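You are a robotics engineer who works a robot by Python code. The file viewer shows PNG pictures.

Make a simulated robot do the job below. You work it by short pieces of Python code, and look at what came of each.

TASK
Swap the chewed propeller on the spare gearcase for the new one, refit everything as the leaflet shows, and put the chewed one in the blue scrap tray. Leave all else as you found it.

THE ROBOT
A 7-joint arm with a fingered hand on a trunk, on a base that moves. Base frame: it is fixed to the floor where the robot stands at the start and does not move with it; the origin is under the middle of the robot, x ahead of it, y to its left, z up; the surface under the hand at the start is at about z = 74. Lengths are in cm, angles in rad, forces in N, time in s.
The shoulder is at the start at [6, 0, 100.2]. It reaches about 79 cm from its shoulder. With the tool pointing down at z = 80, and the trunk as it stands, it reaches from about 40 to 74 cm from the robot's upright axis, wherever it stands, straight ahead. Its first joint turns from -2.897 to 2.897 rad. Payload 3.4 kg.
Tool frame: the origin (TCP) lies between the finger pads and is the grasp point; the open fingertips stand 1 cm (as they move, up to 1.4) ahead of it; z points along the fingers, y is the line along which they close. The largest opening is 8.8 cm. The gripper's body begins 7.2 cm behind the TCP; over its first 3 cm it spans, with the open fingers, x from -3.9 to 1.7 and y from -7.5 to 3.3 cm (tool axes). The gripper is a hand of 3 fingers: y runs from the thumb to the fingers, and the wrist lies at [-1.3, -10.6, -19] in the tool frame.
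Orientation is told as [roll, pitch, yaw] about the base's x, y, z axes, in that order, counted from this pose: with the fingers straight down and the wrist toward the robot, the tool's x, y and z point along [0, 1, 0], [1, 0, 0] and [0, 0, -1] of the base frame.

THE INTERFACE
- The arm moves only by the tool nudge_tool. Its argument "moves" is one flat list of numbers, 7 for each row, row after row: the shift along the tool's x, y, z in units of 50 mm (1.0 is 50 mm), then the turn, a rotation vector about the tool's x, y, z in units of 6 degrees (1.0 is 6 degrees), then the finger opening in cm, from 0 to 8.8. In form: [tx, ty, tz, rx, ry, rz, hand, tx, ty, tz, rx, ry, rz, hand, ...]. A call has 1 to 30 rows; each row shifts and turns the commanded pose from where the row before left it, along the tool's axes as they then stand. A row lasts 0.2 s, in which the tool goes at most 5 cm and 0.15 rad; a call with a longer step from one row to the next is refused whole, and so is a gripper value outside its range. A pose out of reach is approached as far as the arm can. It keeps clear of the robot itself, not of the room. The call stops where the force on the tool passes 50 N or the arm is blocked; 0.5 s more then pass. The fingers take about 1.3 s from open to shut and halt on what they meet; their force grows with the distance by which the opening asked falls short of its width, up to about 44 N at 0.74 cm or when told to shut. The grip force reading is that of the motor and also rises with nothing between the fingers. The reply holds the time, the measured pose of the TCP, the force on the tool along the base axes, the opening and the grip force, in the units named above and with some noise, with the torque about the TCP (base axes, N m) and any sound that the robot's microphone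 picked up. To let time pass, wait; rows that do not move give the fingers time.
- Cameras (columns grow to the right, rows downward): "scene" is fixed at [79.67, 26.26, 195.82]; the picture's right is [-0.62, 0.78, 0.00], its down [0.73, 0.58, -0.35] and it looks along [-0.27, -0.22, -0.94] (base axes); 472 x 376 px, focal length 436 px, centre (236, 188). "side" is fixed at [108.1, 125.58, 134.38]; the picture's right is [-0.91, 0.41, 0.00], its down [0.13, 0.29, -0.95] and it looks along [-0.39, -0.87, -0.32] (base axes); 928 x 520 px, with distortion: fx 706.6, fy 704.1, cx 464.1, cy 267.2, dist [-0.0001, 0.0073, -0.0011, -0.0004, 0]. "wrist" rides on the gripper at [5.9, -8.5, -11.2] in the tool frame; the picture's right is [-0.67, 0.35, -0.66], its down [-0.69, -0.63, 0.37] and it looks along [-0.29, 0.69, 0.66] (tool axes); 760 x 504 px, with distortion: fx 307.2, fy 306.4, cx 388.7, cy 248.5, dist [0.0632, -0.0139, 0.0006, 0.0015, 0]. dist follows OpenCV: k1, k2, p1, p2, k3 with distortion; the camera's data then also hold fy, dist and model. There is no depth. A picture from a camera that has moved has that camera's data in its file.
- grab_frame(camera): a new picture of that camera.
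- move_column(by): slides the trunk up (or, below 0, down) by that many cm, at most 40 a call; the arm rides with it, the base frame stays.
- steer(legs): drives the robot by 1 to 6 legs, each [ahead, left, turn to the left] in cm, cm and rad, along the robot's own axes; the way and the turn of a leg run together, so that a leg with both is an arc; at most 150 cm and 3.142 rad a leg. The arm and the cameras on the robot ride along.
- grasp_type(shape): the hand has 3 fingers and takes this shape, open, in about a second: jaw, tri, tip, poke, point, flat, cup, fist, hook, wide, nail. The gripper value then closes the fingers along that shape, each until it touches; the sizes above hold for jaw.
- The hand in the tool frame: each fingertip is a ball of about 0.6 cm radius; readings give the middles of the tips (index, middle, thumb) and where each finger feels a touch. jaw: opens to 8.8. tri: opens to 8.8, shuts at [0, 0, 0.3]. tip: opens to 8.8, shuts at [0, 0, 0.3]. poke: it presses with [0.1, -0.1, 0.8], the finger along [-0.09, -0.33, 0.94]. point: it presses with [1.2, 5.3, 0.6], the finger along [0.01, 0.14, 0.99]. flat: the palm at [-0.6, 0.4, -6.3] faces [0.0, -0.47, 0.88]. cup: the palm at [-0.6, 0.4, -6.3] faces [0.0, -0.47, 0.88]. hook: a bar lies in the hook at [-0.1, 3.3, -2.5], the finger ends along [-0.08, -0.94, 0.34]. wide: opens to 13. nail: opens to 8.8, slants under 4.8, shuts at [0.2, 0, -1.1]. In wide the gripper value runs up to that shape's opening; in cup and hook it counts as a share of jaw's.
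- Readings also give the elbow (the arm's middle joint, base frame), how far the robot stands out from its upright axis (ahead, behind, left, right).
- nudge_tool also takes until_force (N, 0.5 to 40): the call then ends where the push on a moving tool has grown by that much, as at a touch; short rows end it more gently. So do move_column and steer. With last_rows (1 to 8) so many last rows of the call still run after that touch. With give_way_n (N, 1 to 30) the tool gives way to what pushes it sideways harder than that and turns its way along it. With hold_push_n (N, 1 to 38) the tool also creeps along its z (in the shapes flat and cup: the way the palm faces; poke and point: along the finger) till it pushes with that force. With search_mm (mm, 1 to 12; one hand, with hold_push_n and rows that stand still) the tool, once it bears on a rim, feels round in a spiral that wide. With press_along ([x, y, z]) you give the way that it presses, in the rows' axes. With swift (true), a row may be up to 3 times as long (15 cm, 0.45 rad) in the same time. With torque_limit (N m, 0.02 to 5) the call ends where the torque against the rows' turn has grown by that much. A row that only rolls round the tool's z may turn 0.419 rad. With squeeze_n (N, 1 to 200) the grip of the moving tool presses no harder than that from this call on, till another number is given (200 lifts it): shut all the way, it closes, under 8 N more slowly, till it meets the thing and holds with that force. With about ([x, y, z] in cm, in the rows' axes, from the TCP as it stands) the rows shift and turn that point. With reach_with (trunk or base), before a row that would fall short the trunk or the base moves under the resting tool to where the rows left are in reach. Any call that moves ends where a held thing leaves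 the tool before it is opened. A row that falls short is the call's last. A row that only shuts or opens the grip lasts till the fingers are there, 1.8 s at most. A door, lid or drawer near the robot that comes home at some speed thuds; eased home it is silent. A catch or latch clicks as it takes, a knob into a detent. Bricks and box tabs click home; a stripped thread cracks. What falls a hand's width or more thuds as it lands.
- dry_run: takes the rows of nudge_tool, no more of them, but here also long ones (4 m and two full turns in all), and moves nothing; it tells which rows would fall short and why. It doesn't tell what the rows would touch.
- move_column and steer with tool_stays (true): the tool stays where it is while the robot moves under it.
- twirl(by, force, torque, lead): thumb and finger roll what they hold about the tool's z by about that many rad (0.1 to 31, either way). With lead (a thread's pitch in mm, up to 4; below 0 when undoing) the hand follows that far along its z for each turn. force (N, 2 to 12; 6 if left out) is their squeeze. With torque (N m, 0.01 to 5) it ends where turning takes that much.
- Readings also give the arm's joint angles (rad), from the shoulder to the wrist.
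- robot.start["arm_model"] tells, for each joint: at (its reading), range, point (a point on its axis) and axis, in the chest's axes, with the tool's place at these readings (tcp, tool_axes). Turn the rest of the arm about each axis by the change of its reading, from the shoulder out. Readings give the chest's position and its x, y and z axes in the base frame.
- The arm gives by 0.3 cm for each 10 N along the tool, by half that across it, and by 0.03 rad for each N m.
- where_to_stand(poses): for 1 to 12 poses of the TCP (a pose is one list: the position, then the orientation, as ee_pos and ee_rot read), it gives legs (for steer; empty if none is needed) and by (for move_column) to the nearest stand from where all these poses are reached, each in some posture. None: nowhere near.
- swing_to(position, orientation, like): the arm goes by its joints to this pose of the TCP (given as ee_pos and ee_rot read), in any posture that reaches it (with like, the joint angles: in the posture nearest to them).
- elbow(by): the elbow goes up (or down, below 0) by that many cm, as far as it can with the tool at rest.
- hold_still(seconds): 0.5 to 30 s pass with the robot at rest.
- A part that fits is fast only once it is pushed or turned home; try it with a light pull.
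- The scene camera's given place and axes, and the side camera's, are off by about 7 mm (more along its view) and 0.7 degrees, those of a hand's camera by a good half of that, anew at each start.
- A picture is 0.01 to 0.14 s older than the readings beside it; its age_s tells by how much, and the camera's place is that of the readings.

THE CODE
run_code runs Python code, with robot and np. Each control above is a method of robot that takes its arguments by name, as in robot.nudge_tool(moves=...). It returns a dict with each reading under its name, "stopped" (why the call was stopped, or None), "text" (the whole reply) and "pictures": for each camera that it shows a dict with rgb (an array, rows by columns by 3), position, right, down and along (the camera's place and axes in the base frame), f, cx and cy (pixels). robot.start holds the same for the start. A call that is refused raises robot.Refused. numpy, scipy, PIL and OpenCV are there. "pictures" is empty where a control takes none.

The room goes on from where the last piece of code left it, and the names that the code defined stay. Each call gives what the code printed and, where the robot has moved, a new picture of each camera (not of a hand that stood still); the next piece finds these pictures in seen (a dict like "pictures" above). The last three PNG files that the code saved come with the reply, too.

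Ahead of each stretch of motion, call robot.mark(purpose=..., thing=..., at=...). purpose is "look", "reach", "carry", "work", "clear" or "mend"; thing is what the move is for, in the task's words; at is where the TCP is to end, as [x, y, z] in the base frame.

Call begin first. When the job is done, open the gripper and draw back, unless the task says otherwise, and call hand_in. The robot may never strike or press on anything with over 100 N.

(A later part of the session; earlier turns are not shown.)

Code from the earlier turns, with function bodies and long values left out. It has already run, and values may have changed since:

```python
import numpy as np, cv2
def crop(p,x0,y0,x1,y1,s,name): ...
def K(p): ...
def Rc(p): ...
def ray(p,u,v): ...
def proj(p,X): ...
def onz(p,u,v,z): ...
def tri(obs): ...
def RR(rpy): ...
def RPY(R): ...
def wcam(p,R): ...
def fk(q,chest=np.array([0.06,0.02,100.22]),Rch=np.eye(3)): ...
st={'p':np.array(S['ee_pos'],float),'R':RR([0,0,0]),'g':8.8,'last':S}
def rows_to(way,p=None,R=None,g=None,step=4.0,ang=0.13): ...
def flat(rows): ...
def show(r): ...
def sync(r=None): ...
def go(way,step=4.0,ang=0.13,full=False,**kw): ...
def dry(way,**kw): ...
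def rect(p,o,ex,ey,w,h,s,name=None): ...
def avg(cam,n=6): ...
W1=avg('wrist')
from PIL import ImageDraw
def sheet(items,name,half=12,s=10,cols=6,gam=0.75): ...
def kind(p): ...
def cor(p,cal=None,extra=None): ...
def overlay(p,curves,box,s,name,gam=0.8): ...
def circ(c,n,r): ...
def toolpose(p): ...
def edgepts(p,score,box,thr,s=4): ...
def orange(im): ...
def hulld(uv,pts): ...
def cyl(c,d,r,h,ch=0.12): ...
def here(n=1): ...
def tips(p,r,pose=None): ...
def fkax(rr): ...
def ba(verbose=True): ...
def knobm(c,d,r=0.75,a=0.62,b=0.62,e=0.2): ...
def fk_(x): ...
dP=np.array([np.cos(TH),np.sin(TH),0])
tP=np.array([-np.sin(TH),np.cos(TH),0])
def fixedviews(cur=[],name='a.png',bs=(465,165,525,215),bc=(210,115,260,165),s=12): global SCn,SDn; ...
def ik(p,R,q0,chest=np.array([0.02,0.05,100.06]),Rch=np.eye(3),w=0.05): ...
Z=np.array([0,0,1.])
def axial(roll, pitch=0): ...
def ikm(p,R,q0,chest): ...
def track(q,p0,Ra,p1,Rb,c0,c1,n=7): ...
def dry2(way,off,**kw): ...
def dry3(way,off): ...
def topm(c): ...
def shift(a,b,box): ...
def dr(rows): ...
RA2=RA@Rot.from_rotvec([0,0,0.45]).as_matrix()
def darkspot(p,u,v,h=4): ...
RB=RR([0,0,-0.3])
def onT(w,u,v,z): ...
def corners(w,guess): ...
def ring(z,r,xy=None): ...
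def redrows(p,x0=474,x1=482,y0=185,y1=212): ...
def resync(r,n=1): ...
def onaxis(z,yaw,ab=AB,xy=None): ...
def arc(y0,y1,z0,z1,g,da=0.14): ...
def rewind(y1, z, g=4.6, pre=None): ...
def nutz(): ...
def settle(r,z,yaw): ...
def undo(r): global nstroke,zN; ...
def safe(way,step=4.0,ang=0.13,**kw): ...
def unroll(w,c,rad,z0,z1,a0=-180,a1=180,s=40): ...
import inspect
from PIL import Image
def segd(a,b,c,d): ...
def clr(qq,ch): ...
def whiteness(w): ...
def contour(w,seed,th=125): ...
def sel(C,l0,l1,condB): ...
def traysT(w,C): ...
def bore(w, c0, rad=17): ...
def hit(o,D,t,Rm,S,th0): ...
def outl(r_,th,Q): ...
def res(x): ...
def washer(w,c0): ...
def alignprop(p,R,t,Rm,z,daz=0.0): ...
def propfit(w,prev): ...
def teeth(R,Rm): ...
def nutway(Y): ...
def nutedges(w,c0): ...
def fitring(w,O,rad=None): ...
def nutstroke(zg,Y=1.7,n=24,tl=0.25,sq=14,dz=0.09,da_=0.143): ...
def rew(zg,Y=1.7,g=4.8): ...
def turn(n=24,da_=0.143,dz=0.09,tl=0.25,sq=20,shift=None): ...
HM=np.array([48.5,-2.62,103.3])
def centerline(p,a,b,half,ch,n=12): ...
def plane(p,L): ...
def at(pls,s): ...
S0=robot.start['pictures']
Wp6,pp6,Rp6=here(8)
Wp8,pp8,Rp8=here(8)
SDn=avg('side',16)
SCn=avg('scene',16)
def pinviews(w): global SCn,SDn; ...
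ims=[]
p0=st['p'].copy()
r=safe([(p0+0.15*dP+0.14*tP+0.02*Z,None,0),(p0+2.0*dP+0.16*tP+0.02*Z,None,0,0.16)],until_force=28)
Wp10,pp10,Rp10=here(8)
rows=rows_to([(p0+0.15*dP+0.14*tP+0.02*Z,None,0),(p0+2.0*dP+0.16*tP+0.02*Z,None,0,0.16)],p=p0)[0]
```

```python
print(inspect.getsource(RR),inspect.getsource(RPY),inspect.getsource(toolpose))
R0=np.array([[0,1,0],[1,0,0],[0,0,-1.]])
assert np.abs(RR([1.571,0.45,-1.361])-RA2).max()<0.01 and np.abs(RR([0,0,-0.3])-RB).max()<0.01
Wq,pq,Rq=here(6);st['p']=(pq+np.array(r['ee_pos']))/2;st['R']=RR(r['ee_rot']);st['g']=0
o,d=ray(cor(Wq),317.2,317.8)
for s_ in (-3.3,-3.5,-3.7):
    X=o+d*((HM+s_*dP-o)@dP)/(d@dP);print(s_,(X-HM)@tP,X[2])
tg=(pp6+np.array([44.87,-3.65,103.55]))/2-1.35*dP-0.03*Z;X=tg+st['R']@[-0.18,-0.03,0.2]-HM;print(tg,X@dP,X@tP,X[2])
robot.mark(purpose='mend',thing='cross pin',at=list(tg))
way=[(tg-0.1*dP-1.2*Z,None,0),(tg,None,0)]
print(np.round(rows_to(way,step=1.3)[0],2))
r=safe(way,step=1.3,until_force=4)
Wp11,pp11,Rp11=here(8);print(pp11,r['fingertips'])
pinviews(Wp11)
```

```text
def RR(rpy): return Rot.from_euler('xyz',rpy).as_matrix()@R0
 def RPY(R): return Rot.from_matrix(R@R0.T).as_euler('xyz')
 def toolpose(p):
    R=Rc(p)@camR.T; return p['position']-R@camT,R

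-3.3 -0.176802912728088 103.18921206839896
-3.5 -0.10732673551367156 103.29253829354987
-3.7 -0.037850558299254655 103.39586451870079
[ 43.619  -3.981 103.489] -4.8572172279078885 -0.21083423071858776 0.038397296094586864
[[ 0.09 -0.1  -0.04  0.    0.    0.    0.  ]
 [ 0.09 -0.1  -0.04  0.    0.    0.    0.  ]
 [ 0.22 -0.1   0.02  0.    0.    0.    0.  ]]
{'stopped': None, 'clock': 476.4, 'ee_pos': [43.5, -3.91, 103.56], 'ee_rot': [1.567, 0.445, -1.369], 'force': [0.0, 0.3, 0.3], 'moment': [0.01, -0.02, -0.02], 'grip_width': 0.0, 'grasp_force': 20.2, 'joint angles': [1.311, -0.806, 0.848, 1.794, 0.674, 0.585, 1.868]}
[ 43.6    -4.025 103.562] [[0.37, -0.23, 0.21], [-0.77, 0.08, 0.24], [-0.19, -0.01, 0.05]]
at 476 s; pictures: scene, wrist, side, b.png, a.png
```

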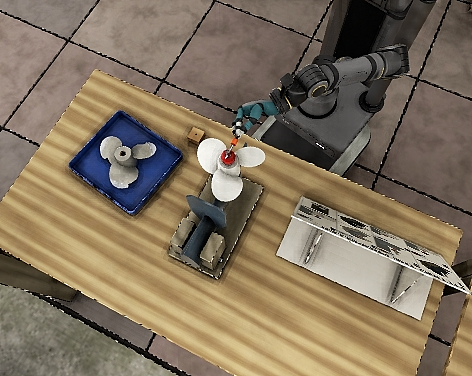

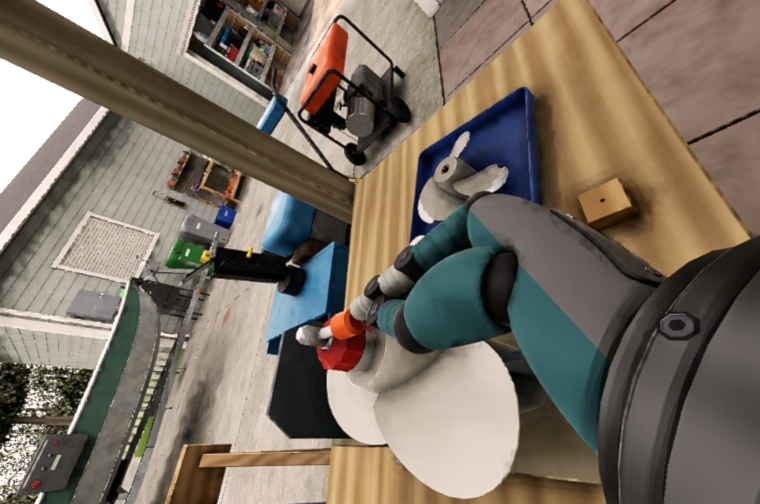

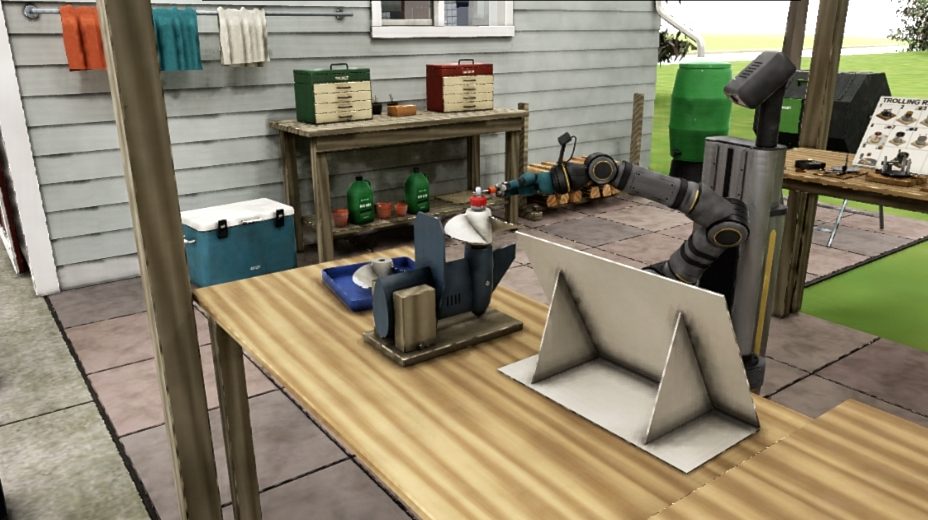

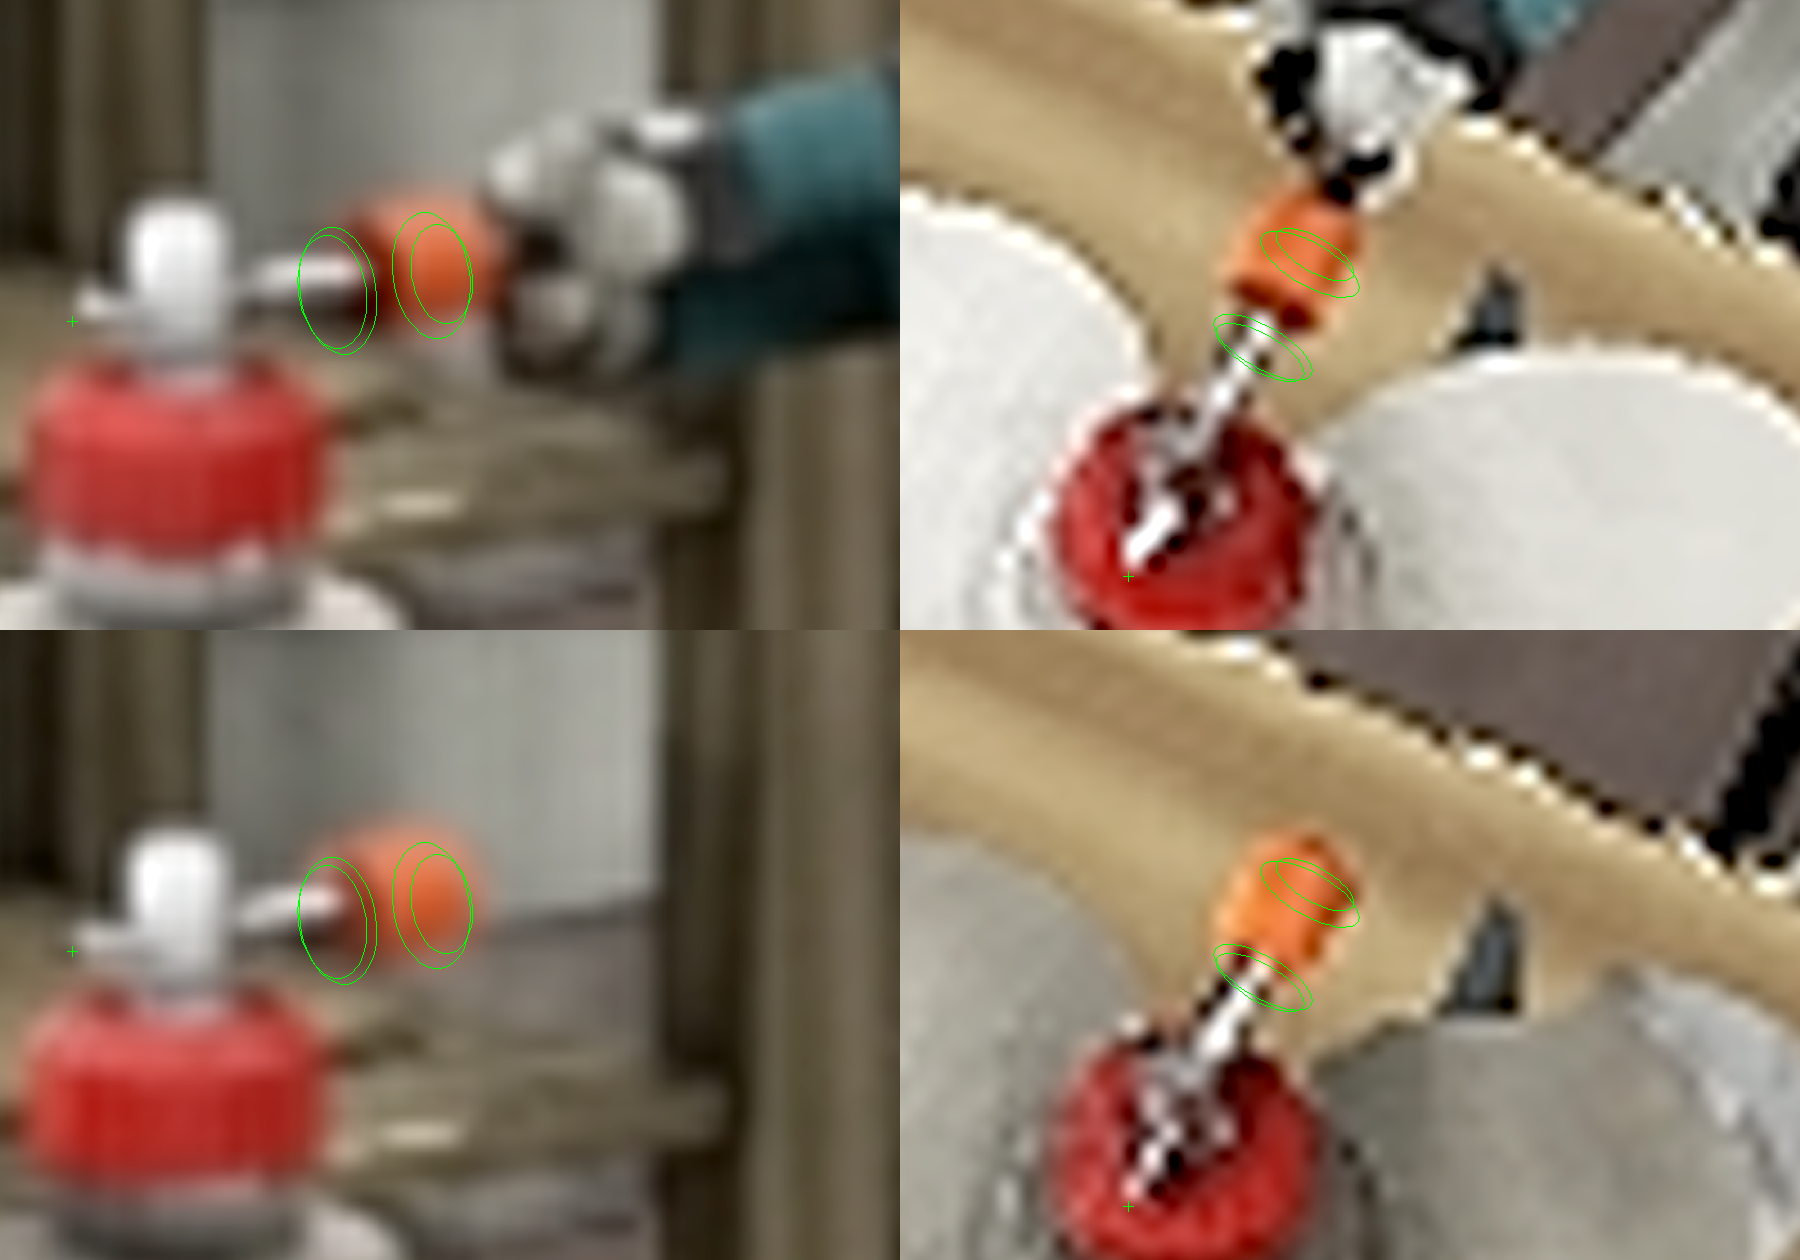

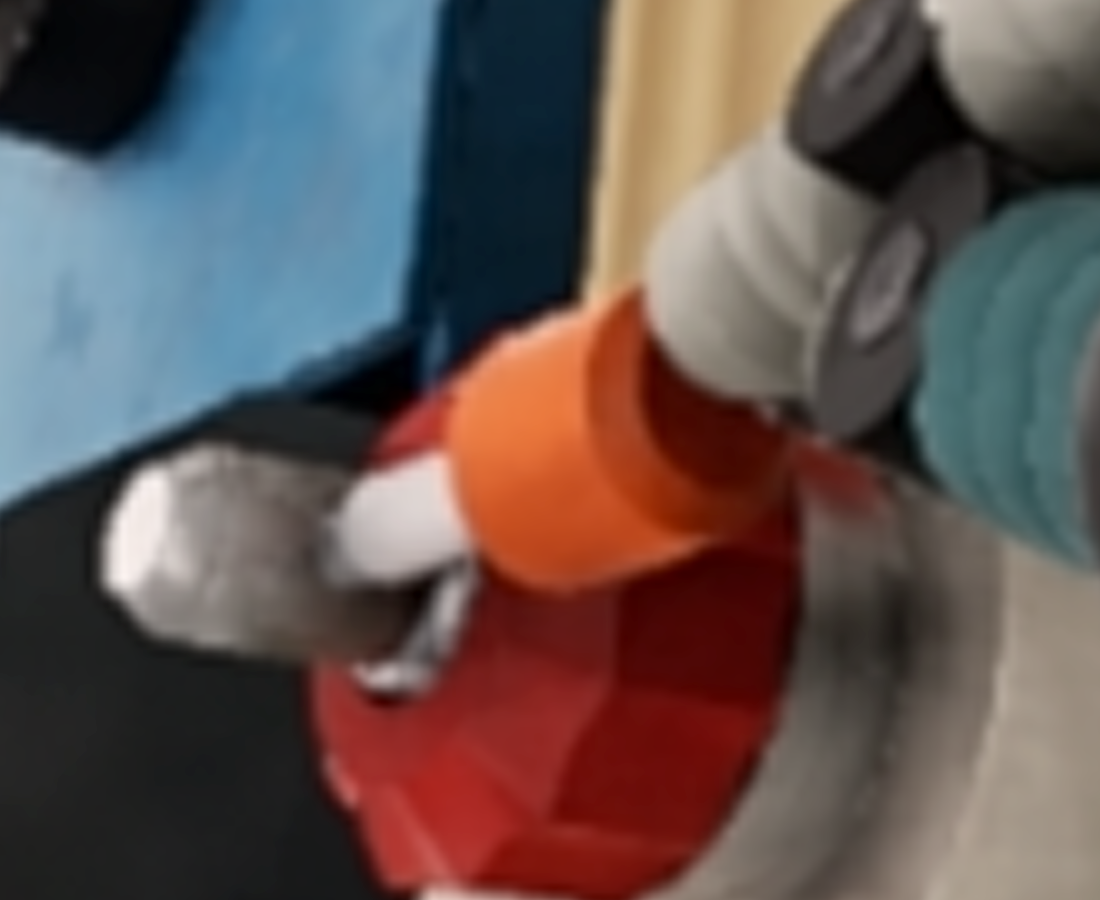

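```python
robot.mark(purpose='work',thing='cross pin',at=[44.4,-3.8,103.45])
p0=st['p'].copy();off=0.06*tP-0.08*Z
way=[(p0+0.3*dP+off,None,0),(p0+2.7*dP+off,None,0,0.16)]
print(np.round(rows_to(way)[0][:2],3))
r=safe(way,until_force=27);print(r['text'])
Wp12,pp12,Rp12=here(8);print(pp12,(pp12-pp11)@dP)
pinviews(Wp12)
```

```text
[[-0.02  -0.004  0.06   0.     0.     0.     0.   ]
 [ 0.    -0.     0.032  0.     0.     0.     0.   ]]
{'stopped': "stopped in row 15: the force on the tool changed by as much as was asked; the commanded pose now lies on the row's line, as far along as the tool got", 'clock': 479.8, 'ee_pos': [44.61, -3.69, 103.46], 'ee_rot': [1.566, 0.447, -1.371], 'force': [-7.0, -1.0, 1.7], 'moment': [0.0, 0.01, 0.02], 'grip_width': 0.0, 'grasp_force': 19.8, 'joint angles': [1.353, -0.789, 0.892, 1.761, 0.667, 0.578, 1.887]}
clock: 479.8
ee_pos: [44.61, -3.69, 103.46]
ee_rot: [1.566, 0.447, -1.371]
force: [-7.0, -1.0, 1.7]
moment: [0.0, 0.01, 0.02]
grip_width: 0.0
grasp_force: 19.8
shape: jaw
fingertips: [[0.4, -0.21, 0.17], [-0.8, 0.05, 0.15], [-0.19, -0.01, 0.05]]
joint angles: [1.353, -0.789, 0.892, 1.761, 0.667, 0.578, 1.887]
elbow: [-2.56, 11.96, 94.68]
joints allow a turn about the tool's z of: [2.269, -6.283]
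trunk travel left (down, up): [-22.3, 36.7]
robot x, y, heading: [-7.95, -5.21, 0.002]
stands out: [53.4, 27.0, 26.3, 26.3]
chest position: [-7.98, -4.88, 74.92]
chest axes: [[1.0, -0.0002, 0.0016], [0.0002, 1.0, -0.0007], [-0.0016, 0.0007, 1.0]]
heard: snap
stopped in row 15: the force on the tool changed by as much as was asked; the commanded pose now lies on the row's line, as far along as the tool got
[ 44.583  -4.077 103.52 ] 0.9508645768206384
at 480 s; pictures: scene, wrist, side, b.png, a.png
```

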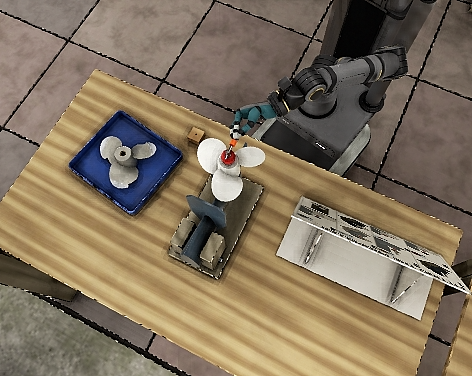

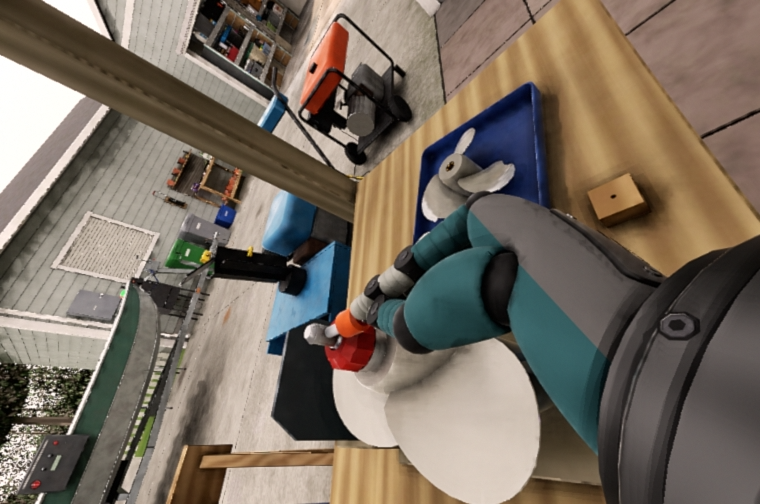

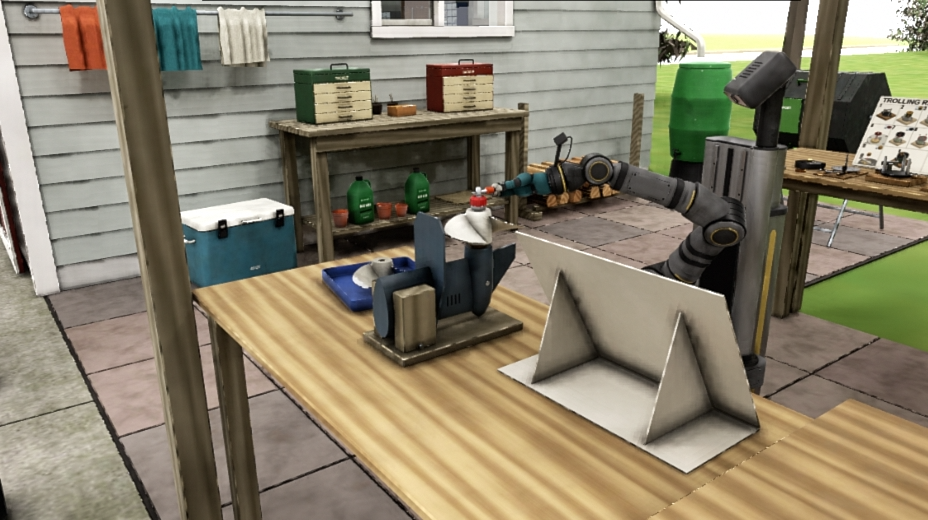

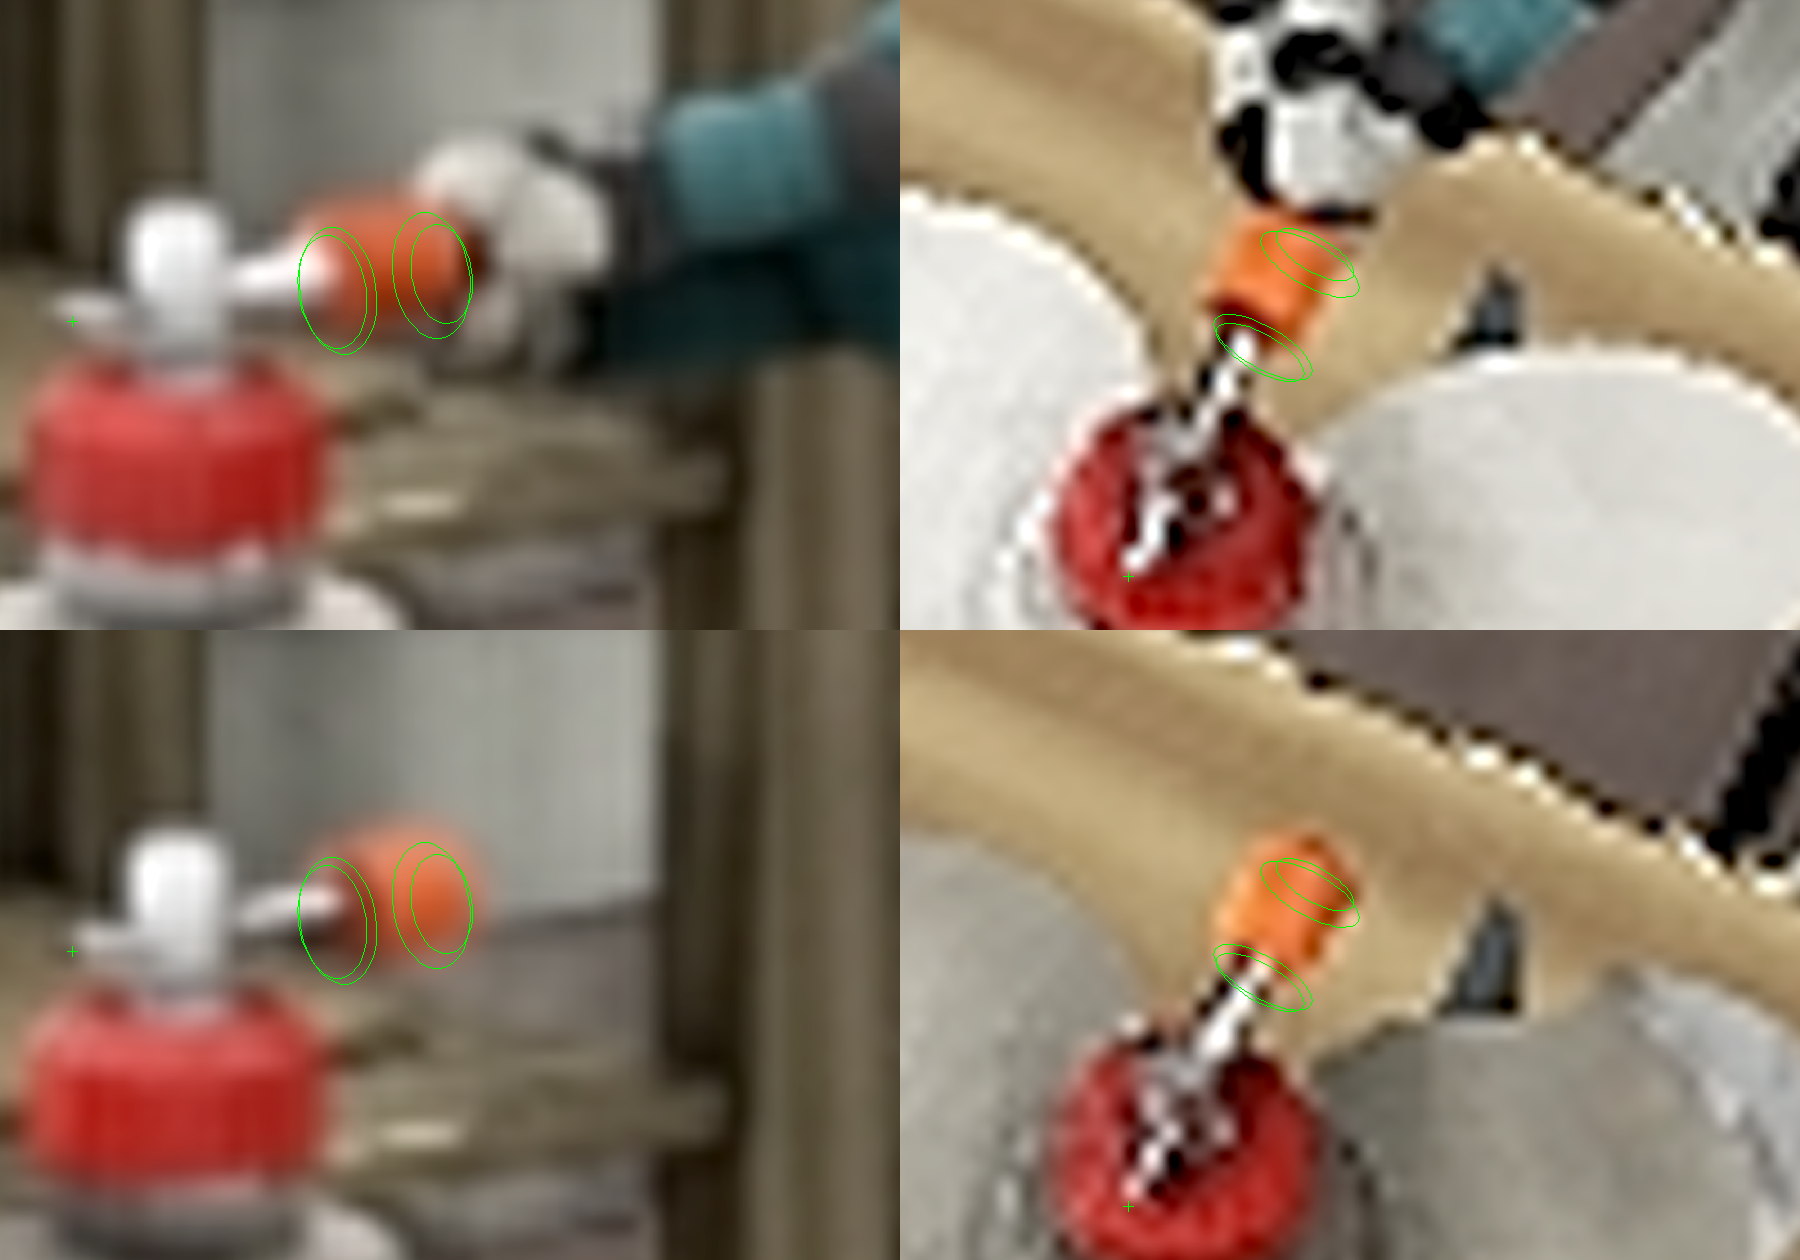

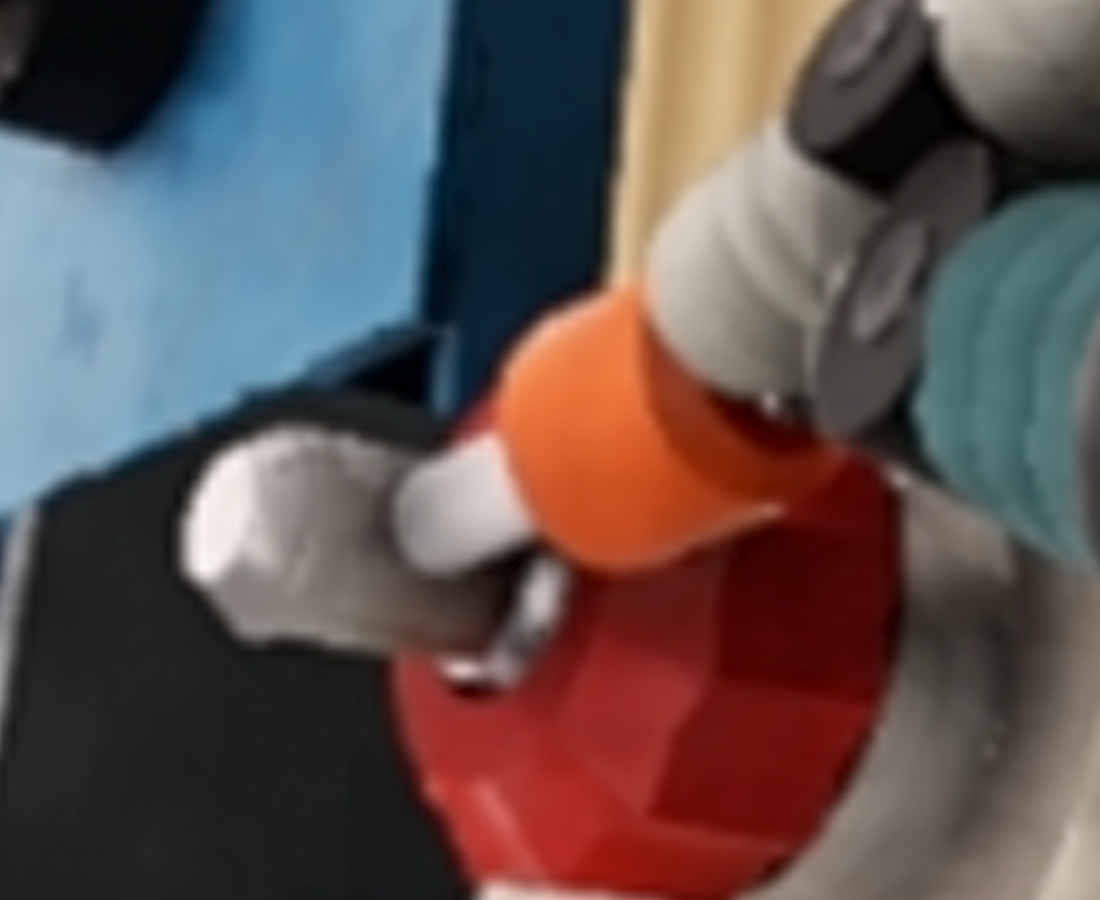

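```python
p0=st['p'].copy()
end=p0-6.5*dP+7*Z-4*tP
robot.mark(purpose='clear',thing='cross pin',at=list(end))
way=[(p0-2.4*dP,None,0,1.2),(p0-4.5*dP+2.0*Z-1*tP,None,3.5),(end,None,7.0)]
print(dr(rows_to(way)[0]))
r=safe(way,squeeze_n=200)
Wf,pf,Rf=here(8)
pinviews(Wf)
a=overlay(cor(S0['side']),[],(300,160,780,510),2,None,1.0);b=overlay(cor(SDn),[],(300,160,780,510),2,None,1.0)
c=overlay(cor(S0['scene']),[],(0,26,480,376),2,None,1.0);d=overlay(cor(SCn),[],(0,26,480,376),2,None,1.0)
Image.fromarray(np.vstack([np.hstack([a,b]),np.hstack([c,d])])).save('c.png')
```

```text
every row is in reach
{'stopped': None, 'clock': 481.5, 'ee_pos': [39.26, -8.95, 110.37], 'ee_rot': [1.566, 0.447, -1.371], 'force': [0.3, 0.0, 0.2], 'moment': [0.01, 0.01, 0.0], 'grip_width': 6.21, 'grasp_force': 0.0, 'joint angles': [1.312, -0.712, 0.632, 1.639, 0.709, 0.782, 1.702]}
at 482 s; pictures: scene, wrist, side, b.png, a.png, c.png
```

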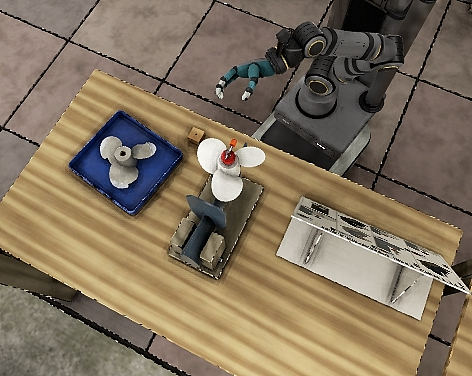

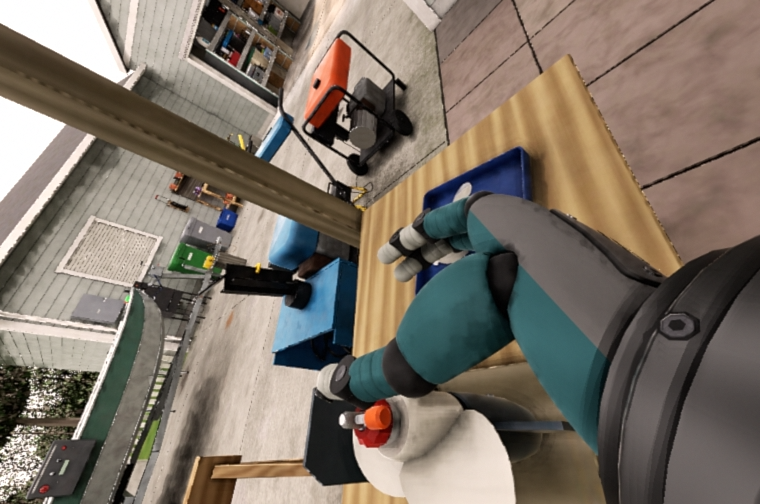

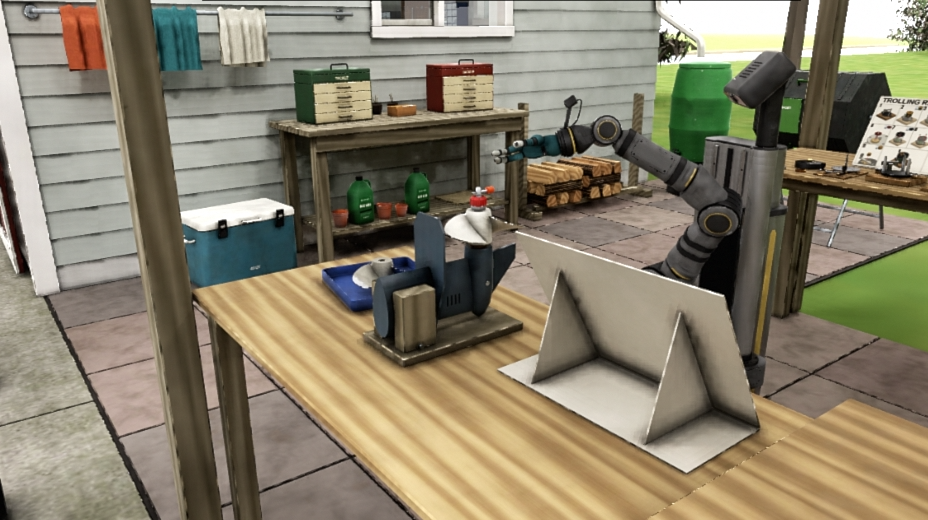

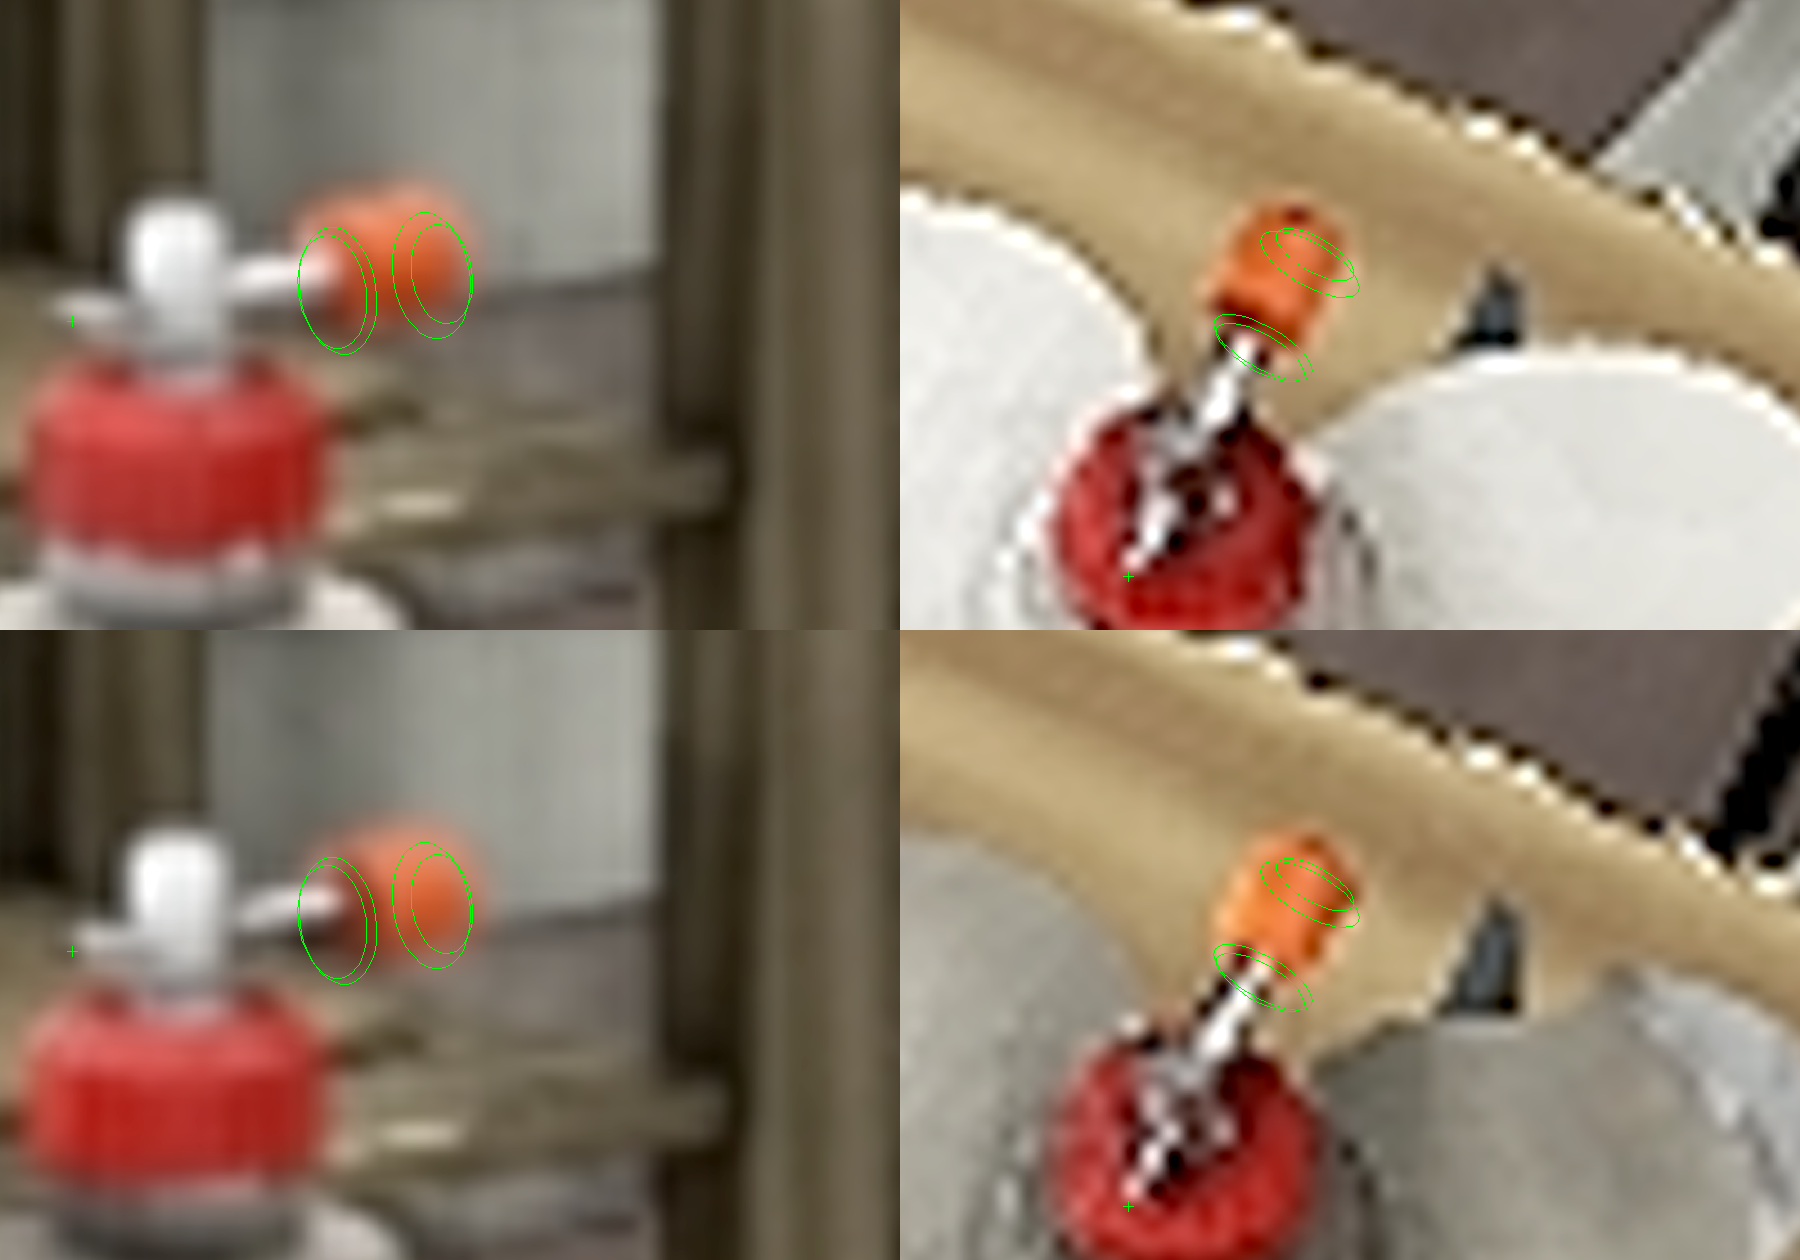

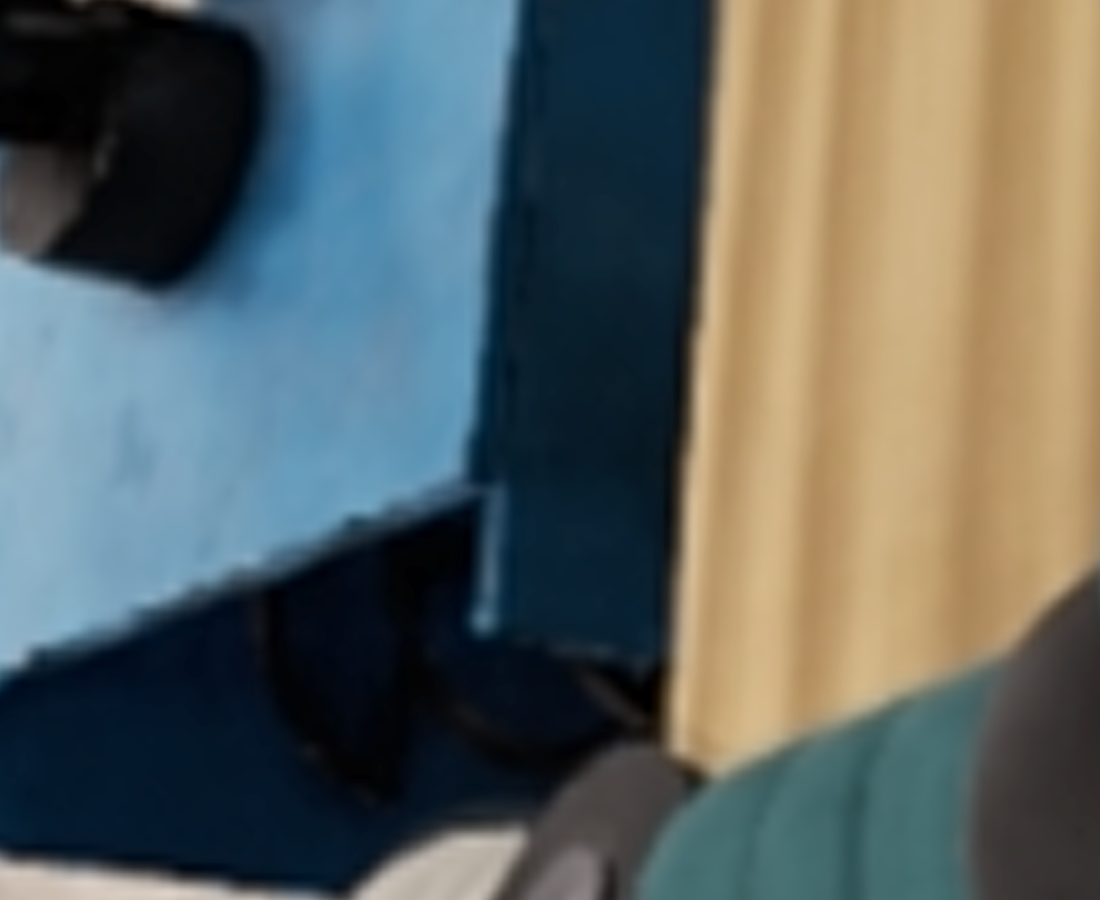

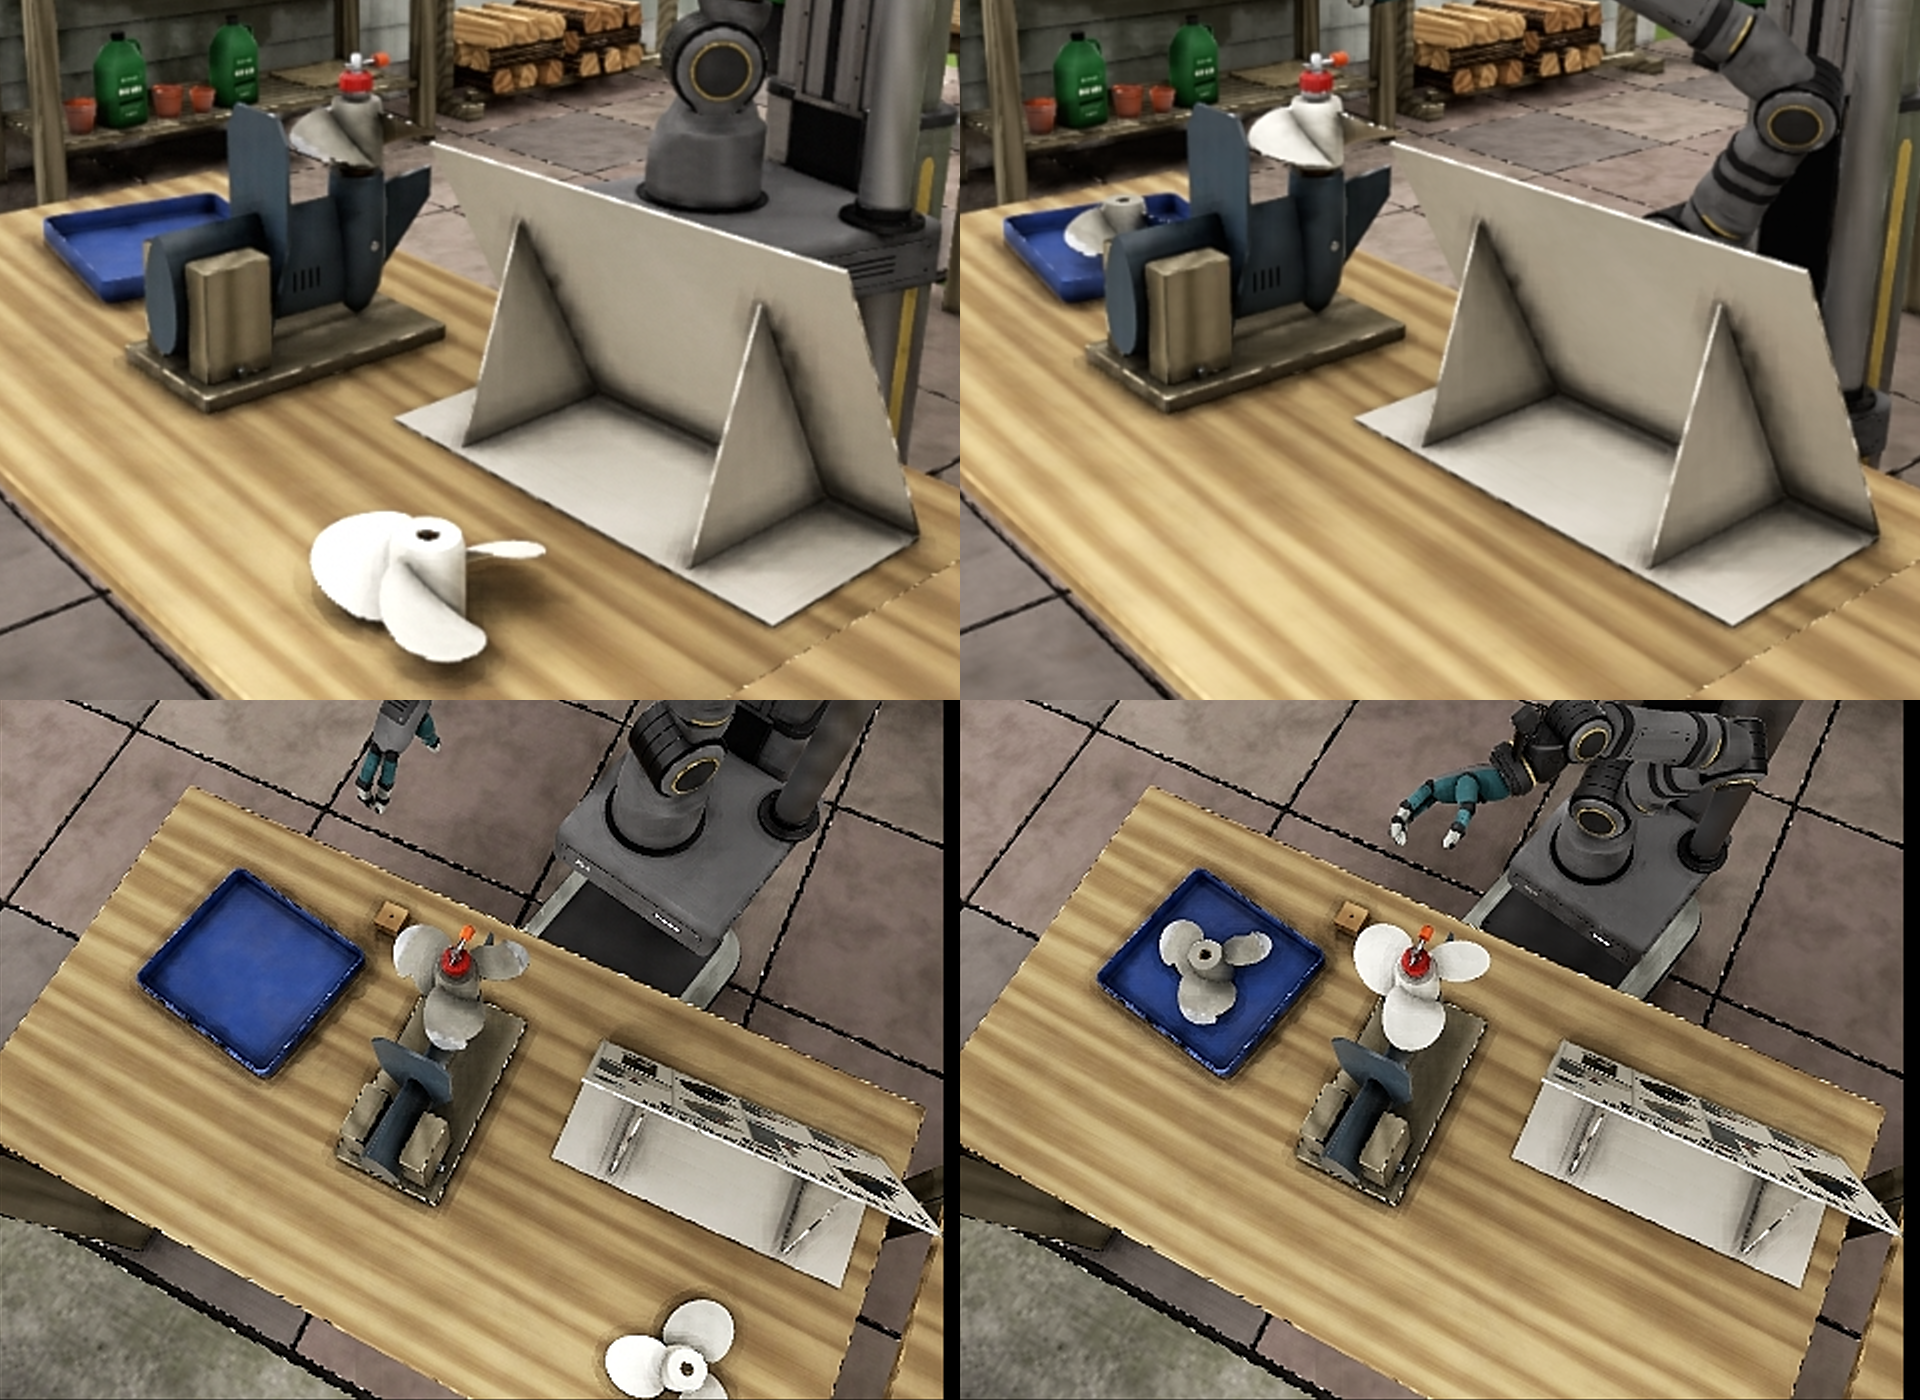

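```python
def rectify(w,s=30):
    cw=cor(w);TL=np.array([40.4,58.1,100.3]);TR=np.array([50.9,17.7,100.3]);BL=np.array([25.9,54.6,74.2])
    a,b=np.meshgrid(np.linspace(-0.02,1.02,1250),np.linspace(-0.02,1.02,900))
    X=TL+a.reshape(-1,1)*(TR-TL)+b.reshape(-1,1)*(BL-TL);uv=proj(cw,X).astype(np.float32)
    return cv2.remap(w['rgb'],uv[:,0].reshape(a.shape),uv[:,1].reshape(a.shape),cv2.INTER_CUBIC)
Image.fromarray(rectify(W1)).save('a.png')
a=overlay(cor(Wf),[],(325,380,525,504),5,None,0.9).resize((1000,620));b=overlay(cor(SDn),[],(440,175,530,268),6.67,None,0.8).resize((600,620))
Image.fromarray(np.hstack([a,b])).save('b.png')
```

```text
at 482 s; pictures: a.png, b.png
```

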